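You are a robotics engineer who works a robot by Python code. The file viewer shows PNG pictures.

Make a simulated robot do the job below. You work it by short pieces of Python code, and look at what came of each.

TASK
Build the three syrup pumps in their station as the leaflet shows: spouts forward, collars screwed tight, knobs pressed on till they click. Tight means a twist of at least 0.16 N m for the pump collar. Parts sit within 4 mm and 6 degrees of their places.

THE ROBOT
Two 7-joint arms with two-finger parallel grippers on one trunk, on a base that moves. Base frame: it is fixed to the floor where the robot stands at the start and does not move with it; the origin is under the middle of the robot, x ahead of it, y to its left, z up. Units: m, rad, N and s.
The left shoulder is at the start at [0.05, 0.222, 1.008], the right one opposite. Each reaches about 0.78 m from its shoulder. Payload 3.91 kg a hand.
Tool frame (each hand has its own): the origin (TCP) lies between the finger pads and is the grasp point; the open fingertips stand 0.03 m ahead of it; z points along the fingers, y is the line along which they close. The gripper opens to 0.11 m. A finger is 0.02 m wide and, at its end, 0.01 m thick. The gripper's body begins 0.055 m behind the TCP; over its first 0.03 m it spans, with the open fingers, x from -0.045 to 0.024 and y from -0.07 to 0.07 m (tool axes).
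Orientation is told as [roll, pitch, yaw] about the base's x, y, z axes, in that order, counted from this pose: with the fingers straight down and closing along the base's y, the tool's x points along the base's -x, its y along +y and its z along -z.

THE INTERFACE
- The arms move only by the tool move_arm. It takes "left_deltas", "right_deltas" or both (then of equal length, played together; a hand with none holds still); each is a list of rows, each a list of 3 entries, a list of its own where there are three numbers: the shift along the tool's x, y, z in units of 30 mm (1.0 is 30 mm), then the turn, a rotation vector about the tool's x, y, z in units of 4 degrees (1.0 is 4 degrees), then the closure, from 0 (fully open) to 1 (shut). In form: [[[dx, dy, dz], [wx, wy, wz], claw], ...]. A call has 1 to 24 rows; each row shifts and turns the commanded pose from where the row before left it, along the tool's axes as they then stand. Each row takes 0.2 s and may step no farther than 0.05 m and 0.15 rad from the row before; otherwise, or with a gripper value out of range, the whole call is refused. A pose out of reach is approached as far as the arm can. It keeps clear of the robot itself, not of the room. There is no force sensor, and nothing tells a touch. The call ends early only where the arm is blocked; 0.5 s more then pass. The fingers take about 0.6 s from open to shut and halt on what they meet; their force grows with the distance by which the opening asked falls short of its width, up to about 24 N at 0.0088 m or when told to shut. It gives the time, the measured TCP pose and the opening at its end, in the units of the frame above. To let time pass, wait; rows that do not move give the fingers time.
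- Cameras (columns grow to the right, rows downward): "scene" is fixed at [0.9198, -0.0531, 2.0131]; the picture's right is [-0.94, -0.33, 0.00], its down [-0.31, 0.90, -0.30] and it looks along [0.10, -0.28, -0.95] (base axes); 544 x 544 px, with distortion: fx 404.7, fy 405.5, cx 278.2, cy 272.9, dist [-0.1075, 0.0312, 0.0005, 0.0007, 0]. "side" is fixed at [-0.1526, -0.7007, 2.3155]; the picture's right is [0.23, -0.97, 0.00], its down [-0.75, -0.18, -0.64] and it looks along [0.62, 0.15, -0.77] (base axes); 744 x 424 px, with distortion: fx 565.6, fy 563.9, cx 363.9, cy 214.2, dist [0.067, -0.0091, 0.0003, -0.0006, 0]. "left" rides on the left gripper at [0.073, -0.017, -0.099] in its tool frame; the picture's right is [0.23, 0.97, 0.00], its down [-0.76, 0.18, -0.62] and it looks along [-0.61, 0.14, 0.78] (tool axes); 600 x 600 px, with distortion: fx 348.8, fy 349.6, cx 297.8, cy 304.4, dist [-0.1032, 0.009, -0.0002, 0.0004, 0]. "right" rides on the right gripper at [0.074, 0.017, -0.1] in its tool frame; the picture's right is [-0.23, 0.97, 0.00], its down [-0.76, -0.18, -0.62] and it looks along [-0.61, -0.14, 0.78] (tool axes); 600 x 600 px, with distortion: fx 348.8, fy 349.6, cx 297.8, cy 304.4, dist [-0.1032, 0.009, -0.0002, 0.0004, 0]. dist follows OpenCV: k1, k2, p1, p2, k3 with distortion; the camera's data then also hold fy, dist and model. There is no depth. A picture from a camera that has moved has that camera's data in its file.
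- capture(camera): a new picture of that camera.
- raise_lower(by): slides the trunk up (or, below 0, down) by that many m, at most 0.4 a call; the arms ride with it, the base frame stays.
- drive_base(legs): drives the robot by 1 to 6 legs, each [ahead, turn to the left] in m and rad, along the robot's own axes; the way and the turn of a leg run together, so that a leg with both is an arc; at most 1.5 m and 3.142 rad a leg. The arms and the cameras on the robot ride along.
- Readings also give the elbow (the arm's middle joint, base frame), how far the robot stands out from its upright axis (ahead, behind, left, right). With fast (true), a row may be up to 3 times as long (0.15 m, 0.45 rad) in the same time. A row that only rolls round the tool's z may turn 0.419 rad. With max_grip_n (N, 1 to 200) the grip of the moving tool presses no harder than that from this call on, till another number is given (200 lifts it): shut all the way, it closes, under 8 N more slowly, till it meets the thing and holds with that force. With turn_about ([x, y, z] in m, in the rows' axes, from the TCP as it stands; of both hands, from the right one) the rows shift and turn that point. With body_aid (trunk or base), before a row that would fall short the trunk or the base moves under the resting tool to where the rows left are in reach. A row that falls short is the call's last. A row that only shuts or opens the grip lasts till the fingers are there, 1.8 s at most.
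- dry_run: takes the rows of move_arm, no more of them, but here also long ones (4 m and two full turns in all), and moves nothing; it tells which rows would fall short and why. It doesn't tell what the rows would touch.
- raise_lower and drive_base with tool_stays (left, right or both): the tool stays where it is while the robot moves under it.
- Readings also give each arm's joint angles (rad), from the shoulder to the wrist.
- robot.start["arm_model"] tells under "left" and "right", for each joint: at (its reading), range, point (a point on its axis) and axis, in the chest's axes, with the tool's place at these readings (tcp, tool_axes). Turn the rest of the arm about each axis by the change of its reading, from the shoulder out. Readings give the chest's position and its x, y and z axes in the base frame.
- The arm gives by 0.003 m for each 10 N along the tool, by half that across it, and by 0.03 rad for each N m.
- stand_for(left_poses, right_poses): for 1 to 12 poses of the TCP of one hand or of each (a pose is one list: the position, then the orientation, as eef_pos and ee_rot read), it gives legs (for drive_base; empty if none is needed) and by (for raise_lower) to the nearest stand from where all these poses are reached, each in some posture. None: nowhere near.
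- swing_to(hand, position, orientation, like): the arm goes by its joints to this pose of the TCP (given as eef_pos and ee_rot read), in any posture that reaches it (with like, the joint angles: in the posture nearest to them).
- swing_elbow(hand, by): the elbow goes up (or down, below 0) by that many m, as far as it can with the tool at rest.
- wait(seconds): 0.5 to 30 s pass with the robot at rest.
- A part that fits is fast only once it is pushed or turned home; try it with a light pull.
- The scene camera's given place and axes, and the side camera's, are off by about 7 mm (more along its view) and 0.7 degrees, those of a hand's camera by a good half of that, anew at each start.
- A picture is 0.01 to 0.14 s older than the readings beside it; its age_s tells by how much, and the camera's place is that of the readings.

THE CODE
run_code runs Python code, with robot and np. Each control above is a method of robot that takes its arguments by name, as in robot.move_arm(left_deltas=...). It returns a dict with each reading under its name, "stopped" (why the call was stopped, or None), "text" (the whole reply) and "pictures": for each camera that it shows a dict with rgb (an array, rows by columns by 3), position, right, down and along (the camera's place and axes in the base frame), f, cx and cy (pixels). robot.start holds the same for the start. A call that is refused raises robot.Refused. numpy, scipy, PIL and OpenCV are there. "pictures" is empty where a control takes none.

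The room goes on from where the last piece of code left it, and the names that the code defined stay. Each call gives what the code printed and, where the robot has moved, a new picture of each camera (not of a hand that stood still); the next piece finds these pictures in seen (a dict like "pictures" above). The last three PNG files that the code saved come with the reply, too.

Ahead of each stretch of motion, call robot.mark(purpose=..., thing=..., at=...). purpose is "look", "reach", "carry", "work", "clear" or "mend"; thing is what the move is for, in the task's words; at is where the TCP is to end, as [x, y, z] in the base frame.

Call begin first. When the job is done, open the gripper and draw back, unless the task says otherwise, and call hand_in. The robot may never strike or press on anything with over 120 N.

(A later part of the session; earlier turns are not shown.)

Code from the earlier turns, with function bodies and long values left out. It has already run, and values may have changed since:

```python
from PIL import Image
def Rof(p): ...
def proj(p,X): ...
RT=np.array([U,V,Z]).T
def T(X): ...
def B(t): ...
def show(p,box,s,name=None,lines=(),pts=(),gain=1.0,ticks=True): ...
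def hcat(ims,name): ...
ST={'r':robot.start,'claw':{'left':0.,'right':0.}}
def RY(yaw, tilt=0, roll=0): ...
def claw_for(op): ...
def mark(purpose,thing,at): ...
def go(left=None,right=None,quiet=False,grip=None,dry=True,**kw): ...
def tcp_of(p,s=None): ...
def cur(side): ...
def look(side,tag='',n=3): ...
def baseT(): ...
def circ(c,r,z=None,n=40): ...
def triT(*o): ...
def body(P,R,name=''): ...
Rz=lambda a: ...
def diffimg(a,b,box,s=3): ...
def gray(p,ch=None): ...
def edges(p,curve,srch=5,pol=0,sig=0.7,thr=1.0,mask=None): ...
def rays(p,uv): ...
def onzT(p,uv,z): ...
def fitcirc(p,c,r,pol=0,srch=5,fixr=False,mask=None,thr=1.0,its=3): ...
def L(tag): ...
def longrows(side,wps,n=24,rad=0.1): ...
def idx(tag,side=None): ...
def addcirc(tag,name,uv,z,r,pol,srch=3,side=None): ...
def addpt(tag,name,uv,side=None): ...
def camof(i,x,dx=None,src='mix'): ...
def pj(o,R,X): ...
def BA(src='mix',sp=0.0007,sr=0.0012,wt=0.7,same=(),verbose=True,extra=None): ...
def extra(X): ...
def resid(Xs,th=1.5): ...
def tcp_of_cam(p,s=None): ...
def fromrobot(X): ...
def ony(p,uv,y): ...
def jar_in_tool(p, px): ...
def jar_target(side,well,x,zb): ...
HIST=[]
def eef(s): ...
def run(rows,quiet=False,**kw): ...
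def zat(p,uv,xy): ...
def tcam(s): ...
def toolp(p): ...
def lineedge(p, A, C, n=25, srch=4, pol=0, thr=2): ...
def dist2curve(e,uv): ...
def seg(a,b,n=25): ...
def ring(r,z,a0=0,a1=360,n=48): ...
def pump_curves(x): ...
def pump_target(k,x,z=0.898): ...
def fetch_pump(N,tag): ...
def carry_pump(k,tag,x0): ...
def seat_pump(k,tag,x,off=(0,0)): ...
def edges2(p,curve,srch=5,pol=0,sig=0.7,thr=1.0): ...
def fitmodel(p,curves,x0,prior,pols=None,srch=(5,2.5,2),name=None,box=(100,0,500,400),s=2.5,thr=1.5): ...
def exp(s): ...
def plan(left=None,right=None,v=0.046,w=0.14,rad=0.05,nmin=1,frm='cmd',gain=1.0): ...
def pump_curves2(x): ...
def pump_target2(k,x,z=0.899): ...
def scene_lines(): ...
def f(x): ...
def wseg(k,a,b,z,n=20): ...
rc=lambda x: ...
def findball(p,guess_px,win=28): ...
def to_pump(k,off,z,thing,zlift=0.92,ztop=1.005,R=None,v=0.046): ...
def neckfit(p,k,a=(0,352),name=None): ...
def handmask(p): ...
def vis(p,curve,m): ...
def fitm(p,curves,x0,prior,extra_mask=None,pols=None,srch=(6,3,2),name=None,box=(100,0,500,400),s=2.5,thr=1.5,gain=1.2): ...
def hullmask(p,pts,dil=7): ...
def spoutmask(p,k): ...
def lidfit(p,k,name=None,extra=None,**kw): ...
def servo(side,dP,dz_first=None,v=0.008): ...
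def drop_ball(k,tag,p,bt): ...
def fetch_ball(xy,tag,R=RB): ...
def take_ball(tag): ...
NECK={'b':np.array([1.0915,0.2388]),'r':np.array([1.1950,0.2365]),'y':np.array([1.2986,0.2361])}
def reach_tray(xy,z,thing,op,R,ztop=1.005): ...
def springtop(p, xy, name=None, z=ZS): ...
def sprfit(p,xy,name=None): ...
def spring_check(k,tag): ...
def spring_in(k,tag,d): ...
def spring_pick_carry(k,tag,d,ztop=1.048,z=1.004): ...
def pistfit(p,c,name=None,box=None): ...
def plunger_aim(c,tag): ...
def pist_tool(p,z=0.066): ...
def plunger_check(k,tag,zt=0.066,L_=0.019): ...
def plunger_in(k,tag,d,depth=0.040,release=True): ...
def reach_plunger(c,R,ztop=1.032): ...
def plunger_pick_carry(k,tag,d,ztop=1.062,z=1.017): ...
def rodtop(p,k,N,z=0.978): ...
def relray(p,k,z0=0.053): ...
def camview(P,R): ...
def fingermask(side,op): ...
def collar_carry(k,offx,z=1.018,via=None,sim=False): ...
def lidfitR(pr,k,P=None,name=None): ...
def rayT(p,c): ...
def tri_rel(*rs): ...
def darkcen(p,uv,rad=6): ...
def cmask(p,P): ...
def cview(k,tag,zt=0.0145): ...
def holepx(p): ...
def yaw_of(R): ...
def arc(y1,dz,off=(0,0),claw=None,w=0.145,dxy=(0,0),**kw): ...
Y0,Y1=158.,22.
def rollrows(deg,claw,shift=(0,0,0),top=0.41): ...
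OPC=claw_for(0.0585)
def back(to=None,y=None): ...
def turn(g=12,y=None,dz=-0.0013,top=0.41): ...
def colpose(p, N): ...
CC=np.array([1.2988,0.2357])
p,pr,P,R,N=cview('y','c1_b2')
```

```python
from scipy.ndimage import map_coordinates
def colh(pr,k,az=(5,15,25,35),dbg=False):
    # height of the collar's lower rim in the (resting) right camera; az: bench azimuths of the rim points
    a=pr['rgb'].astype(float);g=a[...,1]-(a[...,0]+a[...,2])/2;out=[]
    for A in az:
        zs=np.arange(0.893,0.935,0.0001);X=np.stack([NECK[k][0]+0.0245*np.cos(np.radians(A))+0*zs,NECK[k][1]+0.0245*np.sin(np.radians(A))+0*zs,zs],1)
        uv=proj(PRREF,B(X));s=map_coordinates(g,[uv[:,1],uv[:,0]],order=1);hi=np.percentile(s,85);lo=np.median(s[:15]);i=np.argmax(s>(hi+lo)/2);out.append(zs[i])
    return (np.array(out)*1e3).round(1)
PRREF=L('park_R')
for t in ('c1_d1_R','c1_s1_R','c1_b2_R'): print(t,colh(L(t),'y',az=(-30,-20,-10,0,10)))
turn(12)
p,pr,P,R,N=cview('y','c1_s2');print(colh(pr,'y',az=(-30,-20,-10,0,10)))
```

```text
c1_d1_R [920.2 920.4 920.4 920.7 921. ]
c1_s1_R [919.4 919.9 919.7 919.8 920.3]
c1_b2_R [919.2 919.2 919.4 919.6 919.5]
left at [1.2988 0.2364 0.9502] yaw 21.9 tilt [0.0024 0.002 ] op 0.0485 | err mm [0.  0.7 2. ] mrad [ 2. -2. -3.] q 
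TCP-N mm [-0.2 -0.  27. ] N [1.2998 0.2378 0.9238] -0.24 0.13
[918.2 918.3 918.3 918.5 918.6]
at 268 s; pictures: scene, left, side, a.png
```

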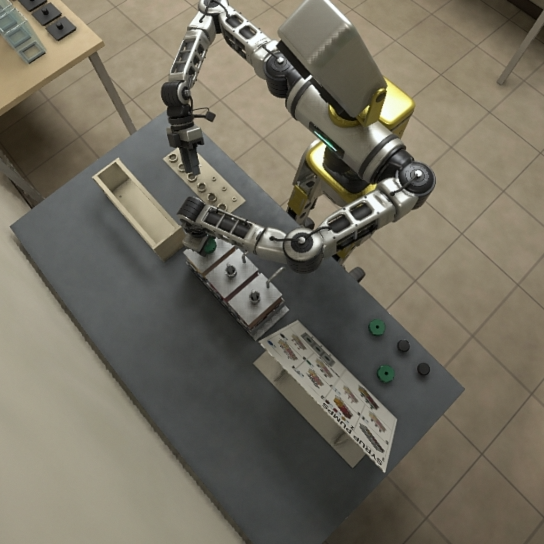

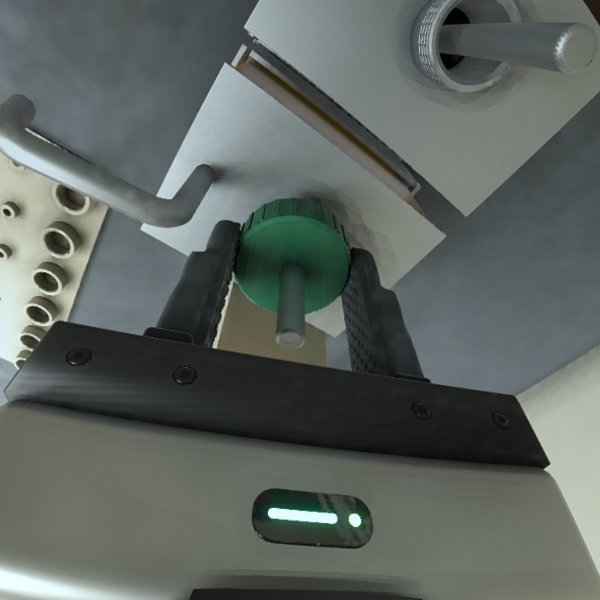

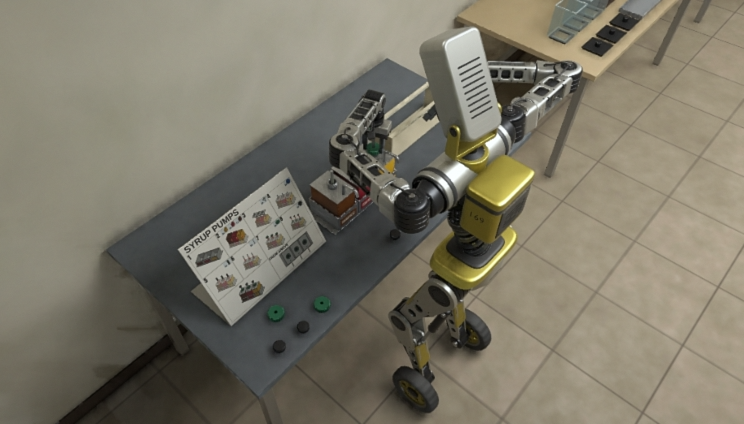

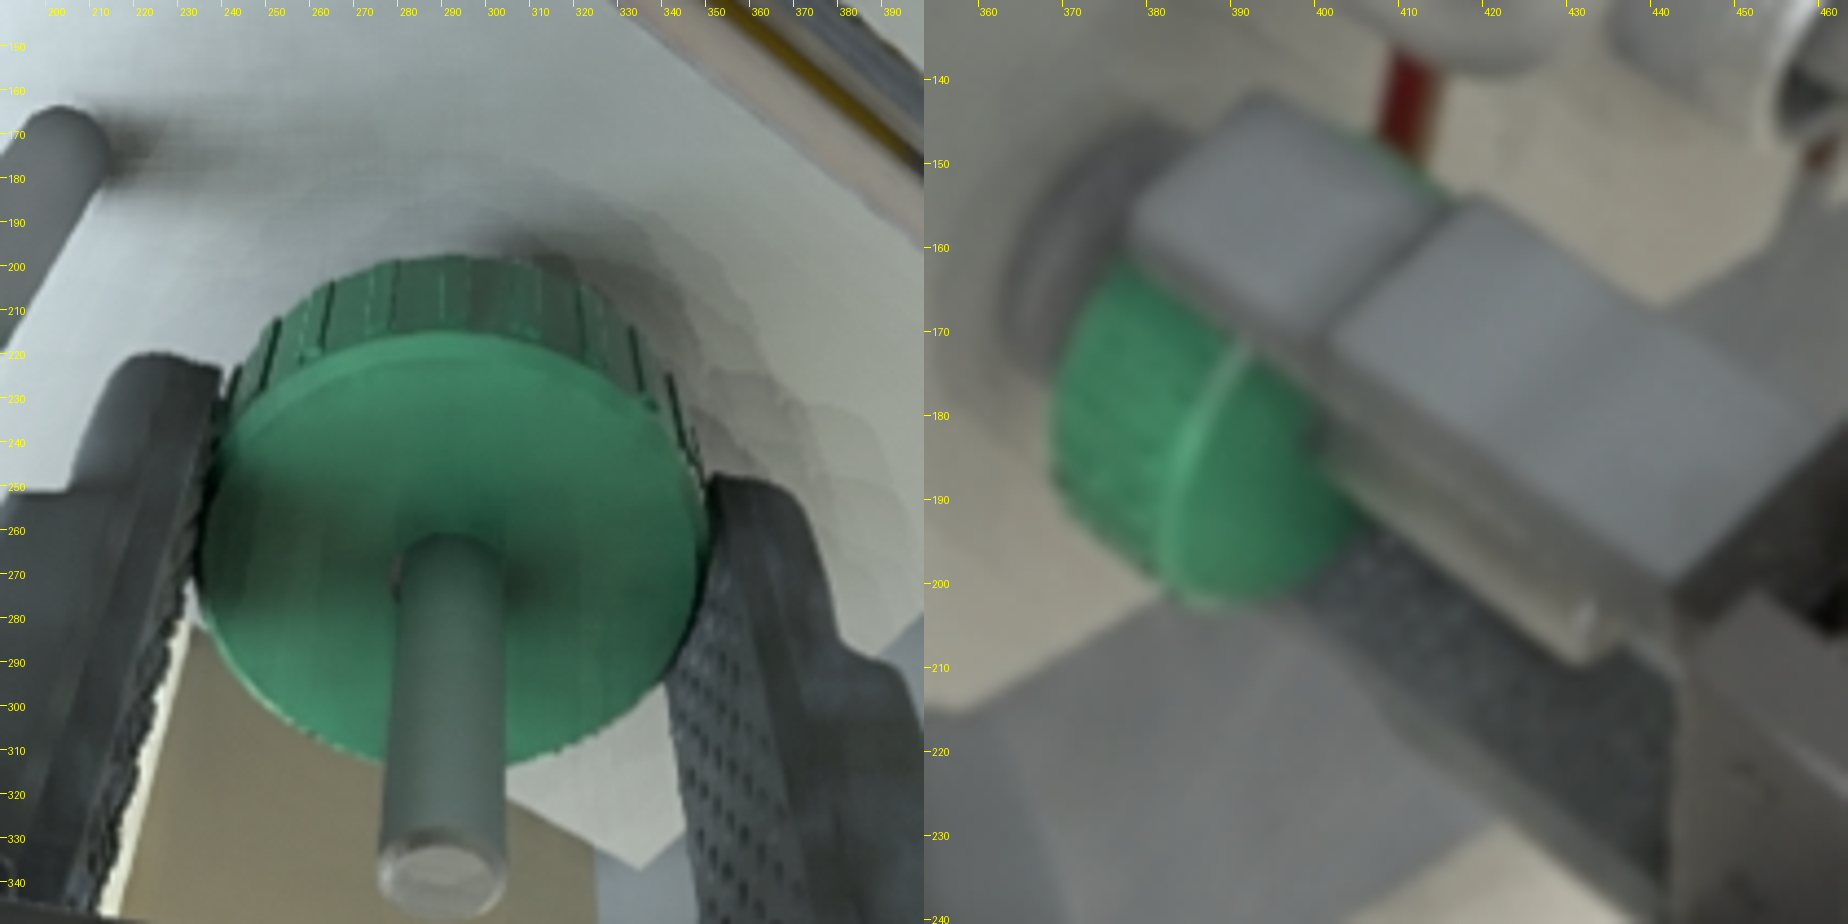

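```python
AZ=(-30,-20,-10,0,10)
def strokes(k,name,i0,nmax,h0,g=12):
    ims=[]
    for i in range(i0,i0+nmax):
        back(to=[*CC,exp('left')[0][2]]);pb=look('left',f'{name}_b{i}')
        r=turn(g);w=HIST[-1][3][2]*1e3
        p=look('left',f'{name}_s{i}');pr=look('right',f'{name}_s{i}_R');P,R=cur('left');N,yw,er=lidfit(p,k,extra=cmask(p,P))
        h=colh(pr,k,az=AZ).mean();print(f'== stroke {i}: h {h:.2f} feed {h0-h:.2f} give {w:.0f} mrad lid yaw {yw} TCP-N',((P-N)*1e3).round(1),r['stopped'])
        ims.append((show(pb,(230,185,355,250),5,ticks=False,gain=1.2),show(p,(230,185,355,250),5,ticks=False,gain=1.2)))
        stop=(h0-h<0.75) or w>9 or abs(yw)>1 or r['stopped'];h0=h
        if stop: break
    o=Image.new('RGB',(1250,325*len(ims)))
    for j,(a,b) in enumerate(ims): o.paste(a,(0,325*j));o.paste(b,(625,325*j))
    o.save('a.png');return i,h0
i,h=strokes('y','c1',3,3,918.38)
```

```text
left at [1.2995 0.2368 0.95  ] yaw 158.3 tilt [-0.0002 -0.0032] op 0.0586 | err mm [0.7 1.1 1.8] mrad [-3.  0.  5.] q 
left at [1.2989 0.2367 0.9488] yaw 22.3 tilt [-0.0004  0.0009] op 0.0495 | err mm [0.1 1.  1.9] mrad [1. 0. 4.] q 
== stroke 3: h 916.48 feed 1.90 give 4 mrad lid yaw -0.21 TCP-N [-0.6 -0.2 25.1] None
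left at [1.2978 0.2368 0.9486] yaw 158.2 tilt [-0.0009  0.0004] op 0.0586 | err mm [-1.   1.1  1.7] mrad [0. 1. 4.] q 
left at [1.2999 0.2352 0.9472] yaw 21.9 tilt [0.0028 0.0011] op 0.0488 | err mm [ 1.1 -0.5  1.6] mrad [ 1. -3. -2.] q 
== stroke 4: h 916.10 feed 0.38 give -2 mrad lid yaw -0.02 TCP-N [ 0.4  0.3 24.2] None
at 277 s; pictures: scene, side, a.png
```

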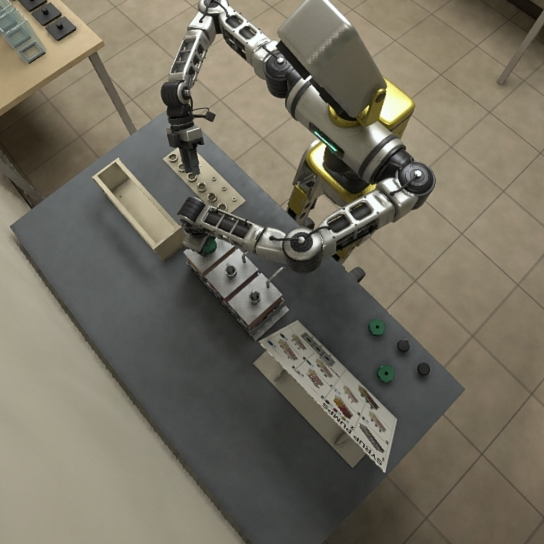

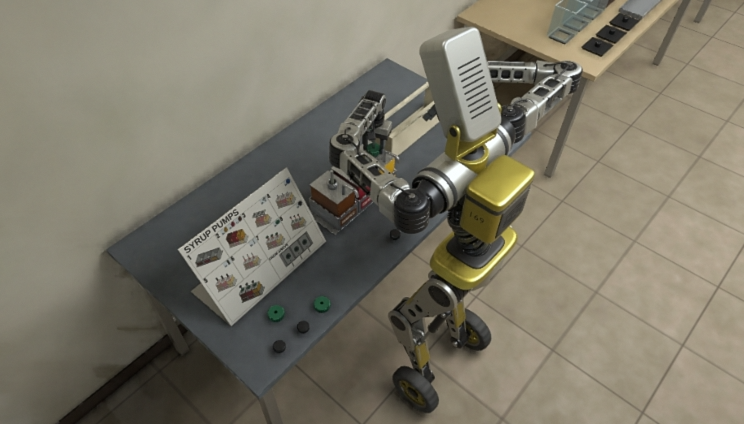

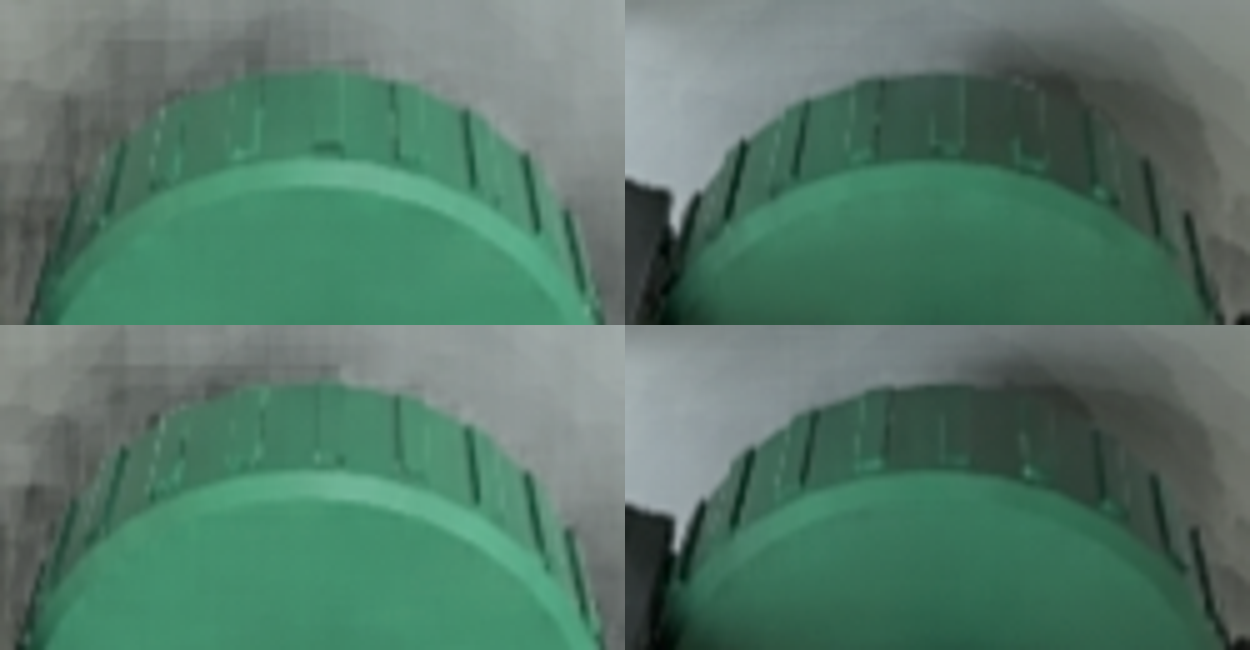

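```python
from scipy.ndimage import gaussian_filter1d
def ribsig(p):
    q=toolp(p)
    cv=lambda x:[ring(0.0246,0,-55,55,30)+[x[0],x[1],0.0335]]
    x,e=fitm(q,cv,[0,0],[.003,.001],srch=(7,3,2))
    az=np.radians(np.arange(-60,60,0.25));g=p['rgb'][...,1].astype(float);S=0
    for z in (0.023,0.025,0.027,0.029):
        X=np.stack([x[0]+0.0246*np.cos(az),x[1]+0.0246*np.sin(az),z+0*az],1);uv=proj(q,X);S=S+map_coordinates(g,[uv[:,1],uv[:,0]],order=1)
    S=np.log(S);return S-gaussian_filter1d(S,12)
def ribshift(p0,p1):
    a,b=ribsig(p0),ribsig(p1);sh=np.arange(-30,31);c=[np.corrcoef(a[40:-40],np.roll(b,-s)[40:-40])[0,1] for s in sh];i=np.argmax(c);return sh[i]*0.25,round(c[i],2)
for a,b in(('c1_s1','c1_s2'),('c1_s2','c1_s3'),('c1_s3','c1_s4'),('c1_b2','c1_s2'),('c1_b3','c1_s3'),('c1_b4','c1_s4')): print(a,b,ribshift(L(a),L(b)))
def strokes(k,name,i0,nmax,h0,g=12):
    ims=[];hs=[h0]
    for i in range(i0,i0+nmax):
        back(to=[*CC,exp('left')[0][2]]);pb=look('left',f'{name}_b{i}')
        r=turn(g);w=HIST[-1][3][2]*1e3
        p=look('left',f'{name}_s{i}');pr=look('right',f'{name}_s{i}_R');P,R=cur('left');N,yw,er=lidfit(p,k,extra=cmask(p,P))
        h=colh(pr,k,az=AZ).mean();rs=ribshift(pb,p);print(f'== stroke {i}: h {h:.2f} feed {hs[-1]-h:.2f} give {w:.0f} mrad ribs {rs} lid yaw {yw} TCP-N',((P-N)*1e3).round(1),r['stopped'])
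        ims.append((show(pb,(230,185,355,250),5,ticks=False,gain=1.2),show(p,(230,185,355,250),5,ticks=False,gain=1.2)))
        hs.append(h)
        if (len(hs)>2 and hs[-3]-h<1.5) or w>8 or abs(yw)>1 or abs(rs[0])>2.6 or r['stopped']: break
    o=Image.new('RGB',(1250,325*len(ims)))
    for j,(a,b) in enumerate(ims): o.paste(a,(0,325*j));o.paste(b,(625,325*j))
    o.save('a.png');return i,h
i,h=strokes('y','c1',5,3,h)
```

```text
c1_s1 c1_s2 (np.float64(-0.75), np.float64(0.85))
c1_s2 c1_s3 (np.float64(2.5), np.float64(0.81))
c1_s3 c1_s4 (np.float64(0.75), np.float64(0.93))
c1_b2 c1_s2 (np.float64(-1.5), np.float64(0.62))
c1_b3 c1_s3 (np.float64(-0.25), np.float64(0.71))
c1_b4 c1_s4 (np.float64(-0.25), np.float64(0.7))
left at [1.2993 0.2354 0.9469] yaw 158.3 tilt [0.0028 0.0043] op 0.0586 | err mm [ 0.5 -0.3  1.3] mrad [ 4. -3.  6.] q 
left at [1.2986 0.2356 0.9452] yaw 22.0 tilt [ 0.0037 -0.0039] op 0.0492 | err mm [-0.2 -0.1  0.9] mrad [-4. -4.  0.] q 
== stroke 5: h 915.24 feed 0.86 give 0 mrad ribs (np.float64(0.75), np.float64(0.65)) lid yaw -0.09 TCP-N [ 0.2  0.3 21.8] None
left at [1.2986 0.2363 0.9448] yaw 158.5 tilt [-0.0019  0.0007] op 0.0583 | err mm [-0.2  0.6  0.5] mrad [1. 2. 9.] q 
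left at [1.2999 0.236  0.9435] yaw 22.0 tilt [0.0002 0.0022] op 0.0493 | err mm [1.1 0.3 0.5] mrad [ 2. -0.  0.] q 
== stroke 6: h 914.84 feed 0.40 give 0 mrad ribs (np.float64(-0.75), np.float64(0.69)) lid yaw 0.03 TCP-N [-0.   0.  20.3] None
at 288 s; pictures: scene, left, side, a.png
```

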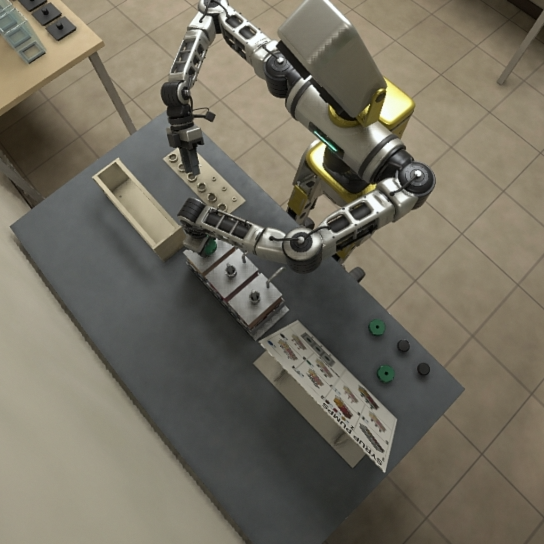

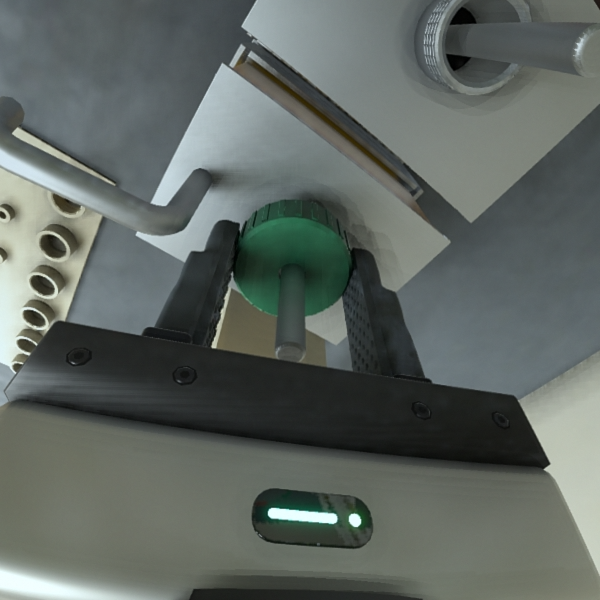

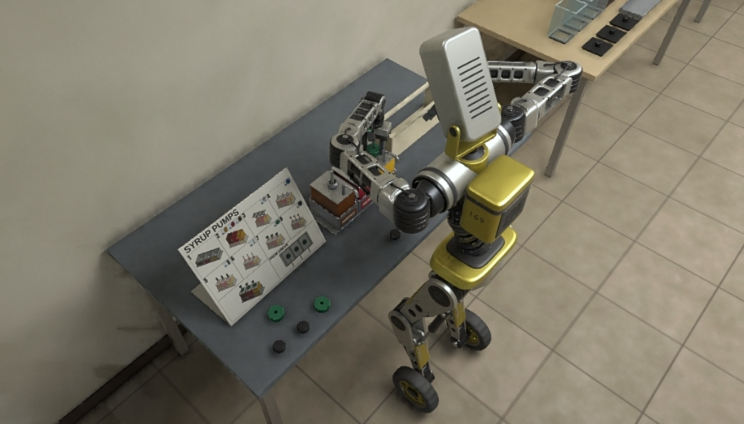

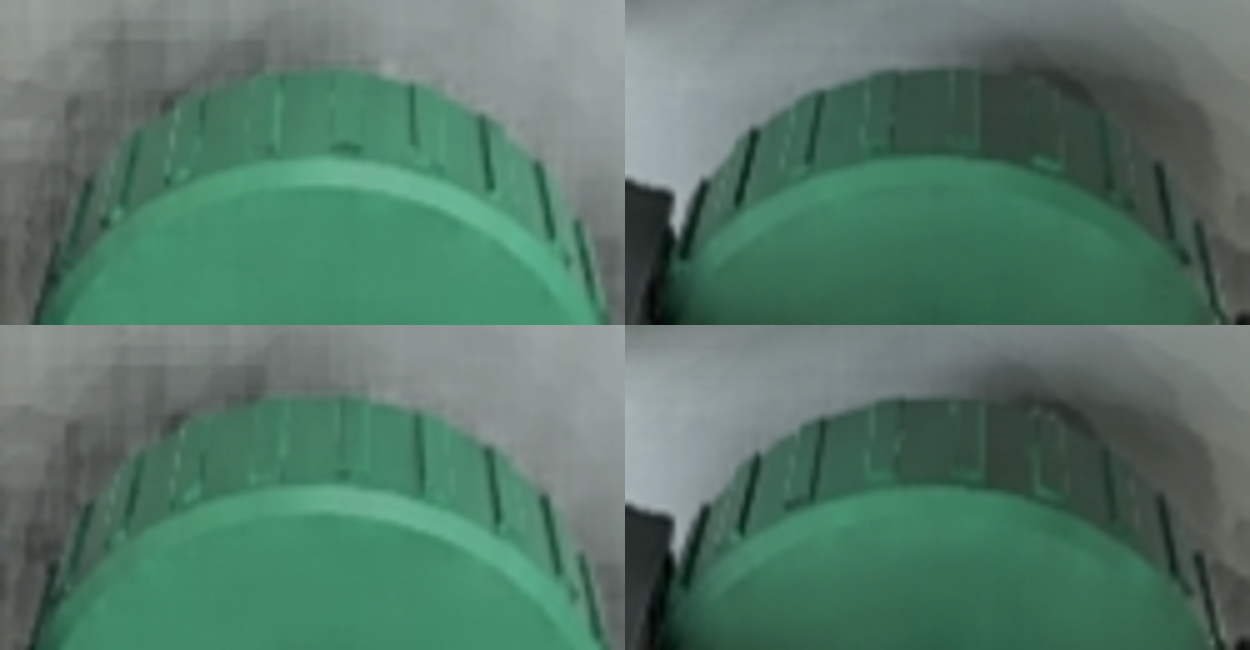

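```python
def colz(p,k,name=None):
    P_,R_=tcp_of(p,'left') if False else (None,None)
    o=T(np.array(p['position']));a0=np.degrees(np.arctan2(o[1]-NECK[k][1],o[0]-NECK[k][0]))
    Pm=np.array([*NECK[k],0.95])
    N,yw,er=lidfit(p,k,extra=hullmask(p,np.vstack([circ(Pm,0.029,0.905),circ(Pm,0.029,0.94)]))|hullmask(p,np.vstack([circ(Pm,0.008,0.92),circ(Pm,0.008,0.98)])))
    out=[]
    best=None
    for z0 in (0.004,0.008,0.012,0.016):
        cv=lambda x:[B(ring(0.0246,0,a0-55,a0+55,30)+N+[x[1],x[2],x[0]-0.019]),B(ring(0.0240,0,a0+125,a0+160,10)+N+[x[1],x[2],x[0]-0.001]),B(ring(0.0240,0,a0-160,a0-125,10)+N+[x[1],x[2],x[0]-0.001])]
        g=dict(p);a=p['rgb'].astype(float);gg=np.clip((a[...,1]-(a[...,0]+a[...,2])/2)/(a.mean(2)+10)*500,0,255);g['rgb']=np.repeat(gg[...,None],3,2).astype(np.uint8)
        x,e=fitm(g,cv,[z0,0,0],[.004,.0002,.0002],srch=(4,2,2),thr=8)
        if best is None or e<best[1]: best=(x,e)
    return best[0]*1e3,round(best[1],2),yw
for t in ('c1_d1','c1_s1','c1_b2','c1_s2','c1_b3','c1_s3','c1_b4','c1_s4','c1_b5','c1_s5','c1_b6','c1_s6'): print(t,*colz(L(t),'y'))
hcat([show(L(t),(350,135,430,215),5,gain=1.2) for t in('c1_s2_R','c1_s4_R','c1_s5_R','c1_s6_R')],'a.png')
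```

```text
c1_d1 [18.2522  1.525  -0.5277] 0.25 -0.08
c1_s1 [5.7338 0.0105 0.0018] 0.06 -0.1
c1_b2 [17.2665  1.7193 -0.3322] 0.15 0.02
c1_s2 [14.4758 -1.2149 -0.4574] 0.19 -0.24
c1_b3 [15.9251  1.5185 -0.3373] 0.13 -0.08
c1_s3 [13.3478 -1.1279 -0.5285] 0.24 -0.21
c1_b4 [13.0593  0.8955 -0.158 ] 0.18 -0.24
c1_s4 [12.2262 -1.2449 -0.4601] 0.22 -0.02
c1_b5 [13.4728  1.4208 -0.5182] 0.2 0.12
c1_s5 [ 9.3428 -0.1339 -0.4319] 0.21 -0.09
c1_b6 [ 8.9725  0.1201 -0.1617] 0.23 -0.03
c1_s6 [ 8.0557 -0.0956 -0.4878] 0.22 0.03
at 288 s; pictures: a.png
```

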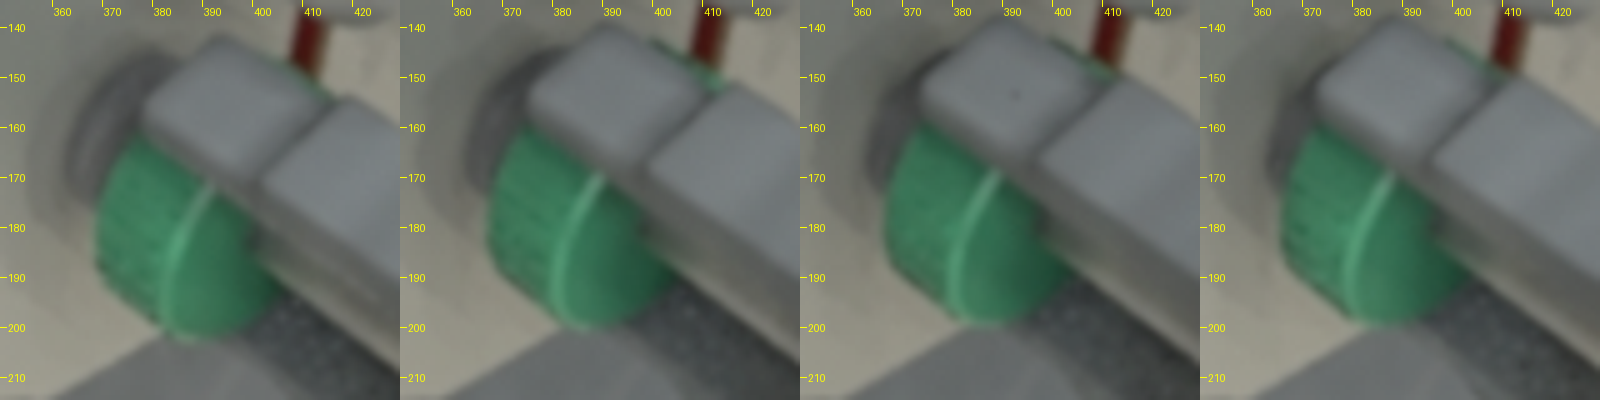

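```python
def colz(p,k,N):
    o=T(np.array(p['position']));a0=np.degrees(np.arctan2(o[1]-NECK[k][1],o[0]-NECK[k][0]))
    a=p['rgb'].astype(float);gg=(a[...,1]-(a[...,0]+a[...,2])/2)/(a.mean(2)+10);out=[]
    zs=np.arange(-0.03,0.012,0.0001)
    for A in np.radians(a0+np.arange(-30,31,3.)):
        uv=proj(p,B(N+np.stack([0.0246*np.cos(A)+0*zs,0.0246*np.sin(A)+0*zs,zs],1)));s=map_coordinates(gg,[uv[:,1],uv[:,0]],order=1)
        out.append(zs[np.argmax(s>(np.percentile(s,90)+np.median(s[:15]))/2)])
    return np.median(out)*1e3
def strokes(k,name,i0,nmax,g=12,dz=-0.0012):
    ims=[]
    for i in range(i0,i0+nmax):
        back(to=[*CC,exp('left')[0][2]]);pb=look('left',f'{name}_b{i}')
        r=turn(g,dz=dz);w=HIST[-1][3][2]*1e3
        p=look('left',f'{name}_s{i}');P,R=cur('left');N,yw,er=lidfit(p,k,extra=cmask(p,P))
        h=colz(p,k,N);rs=ribshift(pb,p);print(f'== stroke {i}: rim {h:.2f} give {w:.0f} mrad ribs {rs[0]} ({rs[1]}) lid yaw {yw} TCP-N',((P-N)*1e3).round(1),r['stopped'])
        ims.append((show(pb,(230,185,355,250),5,ticks=False,gain=1.2),show(p,(230,185,355,250),5,ticks=False,gain=1.2)))
        if w>8 or abs(yw)>1 or abs(rs[0])>2.6 or r['stopped'] or (P-N)[2]<0.0125: break
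    o=Image.new('RGB',(1250,325*len(ims)))
    for j,(a,b) in enumerate(ims): o.paste(a,(0,325*j));o.paste(b,(625,325*j))
    o.save('a.png');return i
for t in ('c1_d1','c1_s1','c1_b2','c1_s2','c1_b3','c1_s3','c1_b4','c1_s4','c1_b5','c1_s5','c1_b6','c1_s6'):
    p=L(t);Pm=np.array([*NECK['y'],0.948]);N,_,_=lidfit(p,'y',extra=cmask(p,Pm));print(t,round(colz(p,'y',N),2),end='; ')
print()
i=strokes('y','c1',7,2)
```

```text
c1_d1 -4.6; c1_s1 -5.8; c1_b2 -5.9; c1_s2 -6.7; c1_b3 -6.8; c1_s3 -6.7; c1_b4 -8.0; c1_s4 -7.1; c1_b5 -9.2; c1_s5 -8.2; c1_b6 -10.1; c1_s6 -3.7; 
left at [1.298  0.236  0.9443] yaw 158.1 tilt [ 0.0009 -0.0004] op 0.058 | err mm [-0.8  0.3  1.3] mrad [-0. -1.  2.] q 
left at [1.2999 0.236  0.9434] yaw 21.9 tilt [0.0019 0.0007] op 0.0489 | err mm [1.1 0.3 1.6] mrad [ 1. -2. -2.] q 
== stroke 7: rim -2.00 give -2 mrad ribs 0.25 (0.6) lid yaw -0.23 TCP-N [-0.3 -0.2 20. ] None
left at [1.2982 0.2363 0.9431] yaw 158.4 tilt [-0.0039 -0.0017] op 0.0579 | err mm [-0.6  0.6  1.3] mrad [-2.  4.  7.] q 
left at [1.299  0.2359 0.9418] yaw 22.3 tilt [ 0.0052 -0.0022] op 0.0479 | err mm [0.2 0.2 1.2] mrad [-2. -5.  5.] q 
== stroke 8: rim -9.90 give 5 mrad ribs 4.25 (0.73) lid yaw -1.12 TCP-N [-1.9 -0.5 19.1] None
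at 299 s; pictures: scene, side, a.png
```

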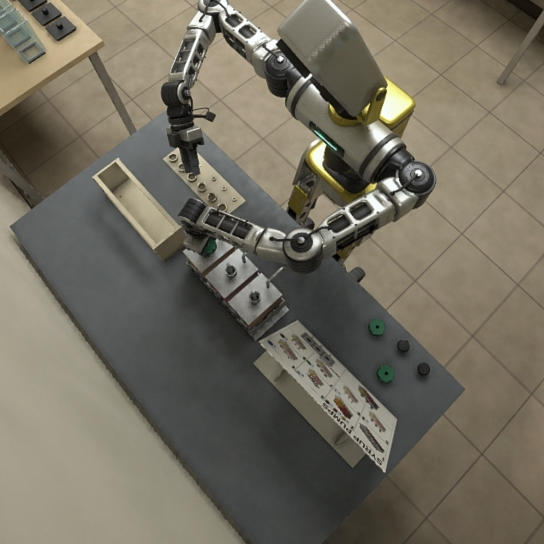

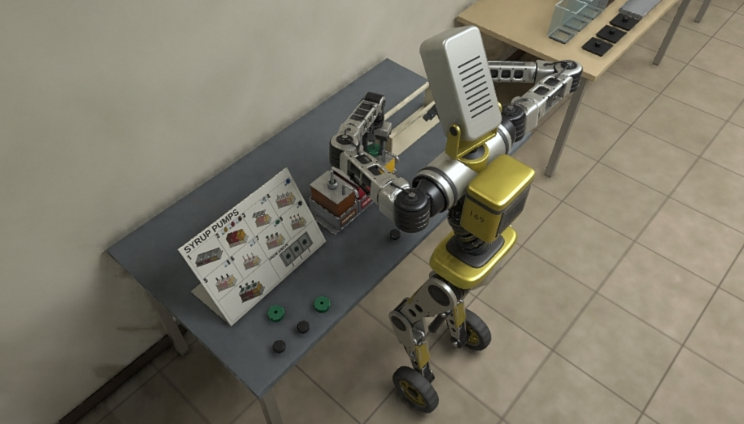

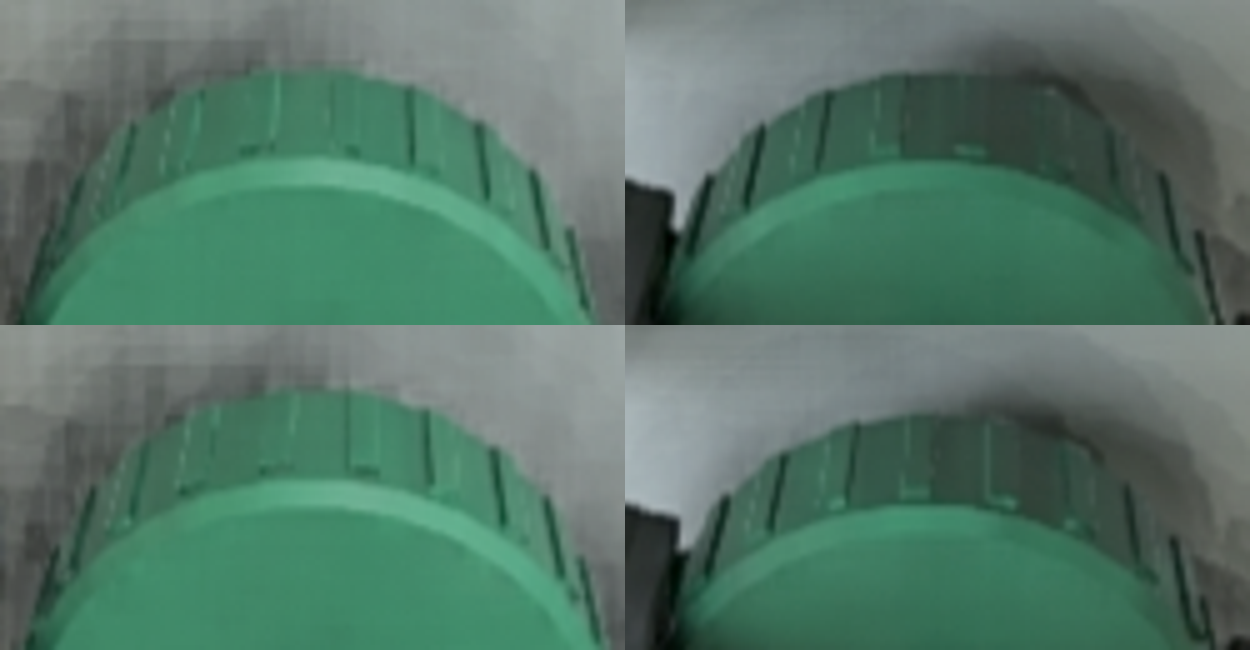

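```python
def handyaw(p,k2,own):
    # true yaw of the hand from the neighbouring (resting) lid
    Pm=np.array([*NECK[own],0.945]);em=cmask(p,Pm)|hullmask(p,np.vstack([circ([*NECK[k2],0.92],0.018),circ([*NECK[k2],0.98],0.007)]))|spoutmask(p,own)
    N,yw,er=lidfit(p,k2,extra=em,name='b.png',box=(0,0,600,400),s=1.8)
    M=RT.T@Rof(p)@tcam('left')[1].T
    return yaw_of(M)-yw,er
for i in range(2,9):
    p=L(f'c1_s{i}');y,er=handyaw(p,'r','y');Pm=np.array([*NECK['y'],0.945]);N,yw,_=lidfit(p,'y',extra=cmask(p,Pm));M=RT.T@Rof(p)@tcam('left')[1].T
    print(i,'hand yaw %.2f'%y,er,'lid y rel r %.2f'%(yw-(yaw_of(M)-y)))
for t in ('c1_b7','c1_b8'):
    p=L(t);N,_,_=lidfit(p,'y',extra=cmask(p,Pm));print(t,colz(p,'y',N))
pr=look('right','c1_s8_R');hcat([show(L('park_R'),(270,40,480,240),4,gain=1.2),show(pr,(270,40,480,240),4,gain=1.2)],'a.png')
print(ST['r']['left_joint angles'])
```

```text
2 hand yaw 22.27 0.1 lid y rel r 0.35
3 hand yaw 22.59 0.14 lid y rel r 0.14
4 hand yaw 22.15 0.13 lid y rel r 0.26
5 hand yaw 22.34 0.13 lid y rel r 0.35
6 hand yaw 22.40 0.11 lid y rel r 0.41
7 hand yaw 22.29 0.07 lid y rel r 0.43
8 hand yaw 22.64 0.07 lid y rel r -0.66
c1_b7 -11.300000000000113
c1_b8 -12.600000000000104
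[1.501, -0.124, -1.723, 1.089, 1.578, -1.408, 0.056]
at 299 s; pictures: b.png, a.png
```

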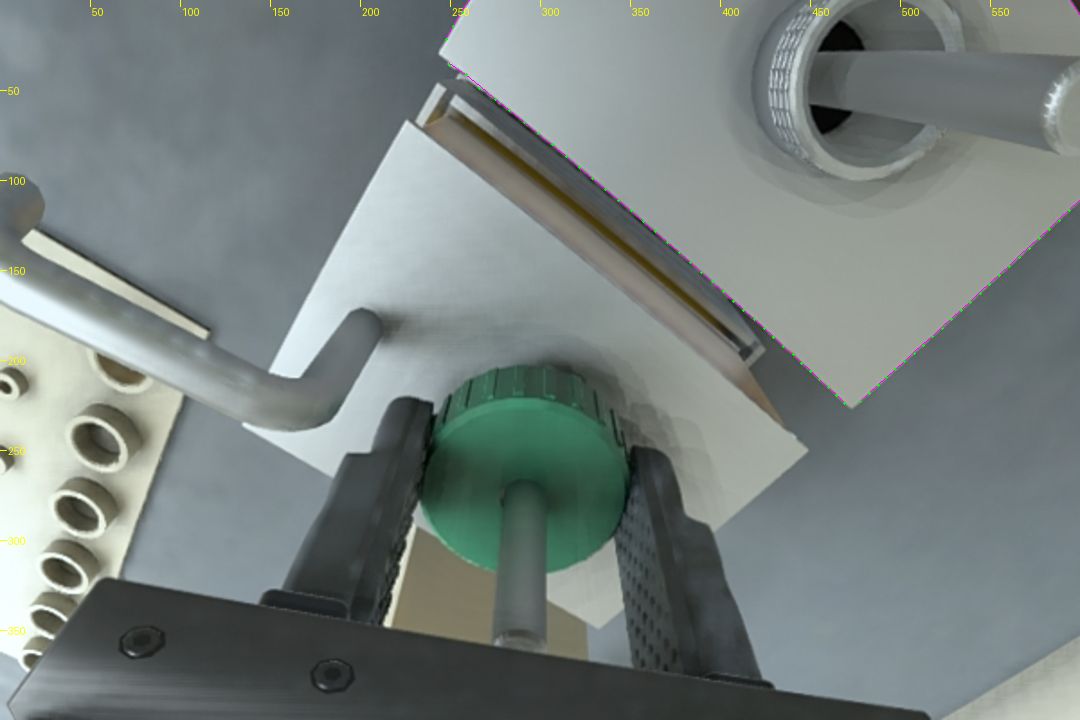

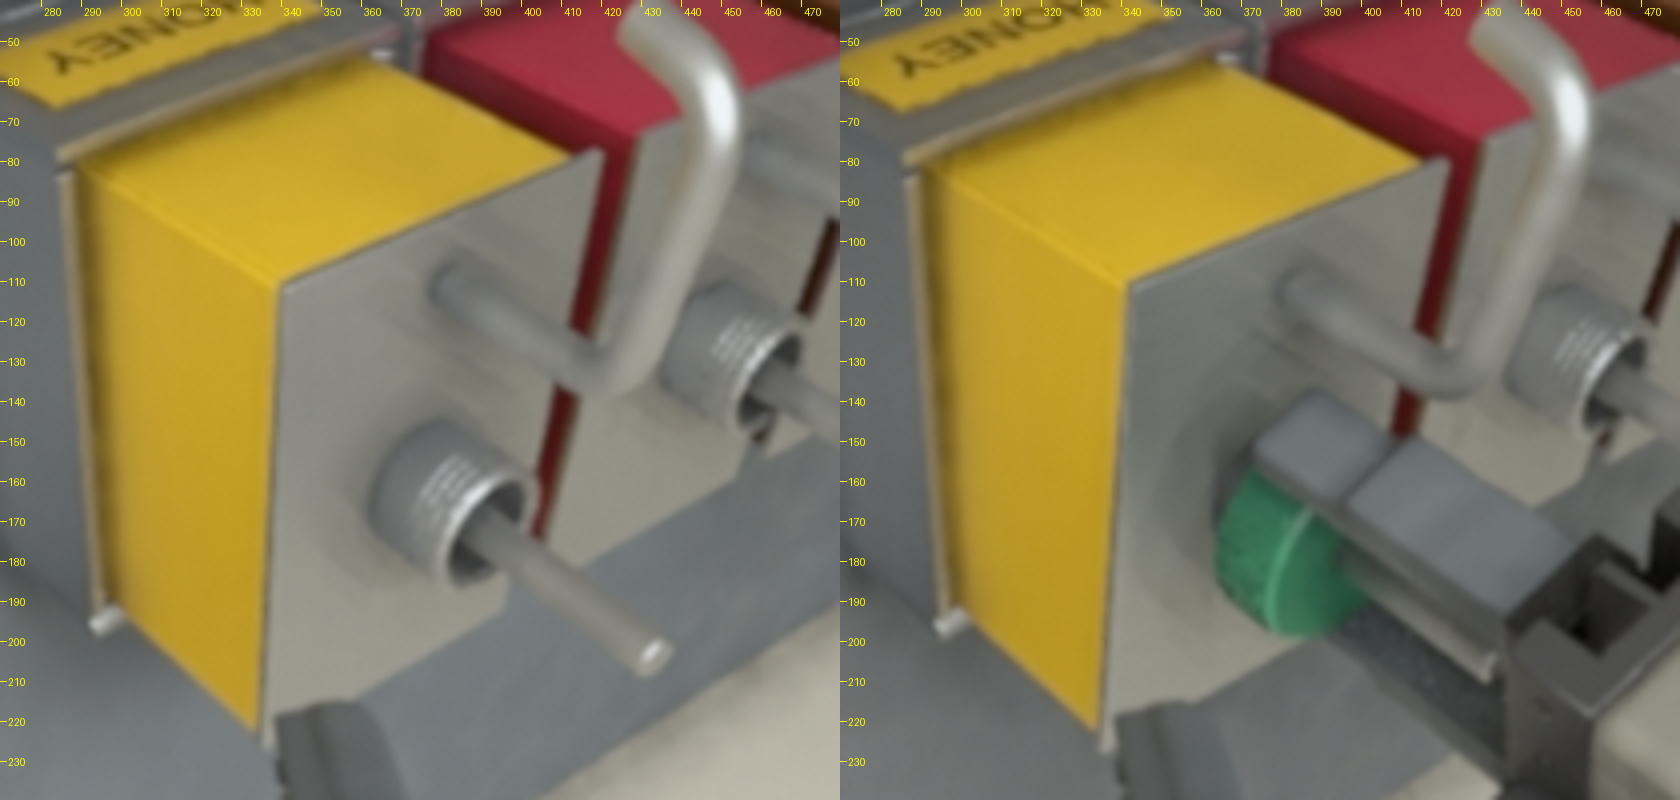

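```python
back(to=[*CC,exp('left')[0][2]],y=62)
pb=look('left','c1_b9');P,R=cur('left');N,yw,er=lidfit(pb,'y',extra=cmask(pb,P));print('open: TCP-N',((P-N)*1e3).round(1),yw,colz(pb,'y',N),handyaw(pb,'r','y'))
r=turn(20,dz=-0.0004,top=0.16)
p=look('left','c1_s9');P,R=cur('left');N,yw,er=lidfit(p,'y',extra=cmask(p,P));print('TCP-N',((P-N)*1e3).round(1),yw,'ribs',ribshift(pb,p),'hand yaw',handyaw(p,'r','y'),r['left_joint angles'])
hcat([show(pb,(210,170,375,370),5,gain=1.2),show(p,(210,170,375,370),5,gain=1.2)],'a.png')
```

```text
left at [1.2992 0.2372 0.9424] yaw 62.4 tilt [-0.0004  0.0036] op 0.058 | err mm [0.4 1.5 1.8] mrad [4. 0. 7.] q 
open: TCP-N [-1.7  0.  19.1] -1.35 -12.800000000000104 (np.float64(62.62736015797484), 0.16)
left at [1.298  0.2359 0.9403] yaw 22.3 tilt [ 0.0011 -0.0028] op 0.0489 | err mm [-0.8  0.2  0.1] mrad [-3. -1.  5.] q 
TCP-N [-2.5 -1.  18. ] -1.76 ribs (np.float64(-2.5), np.float64(0.65)) hand yaw (np.float64(23.007345061829007), 0.08) [1.504, -0.126, -1.724, 1.086, 1.581, -1.41, 0.058]
at 302 s; pictures: scene, side, b.png, a.png
```

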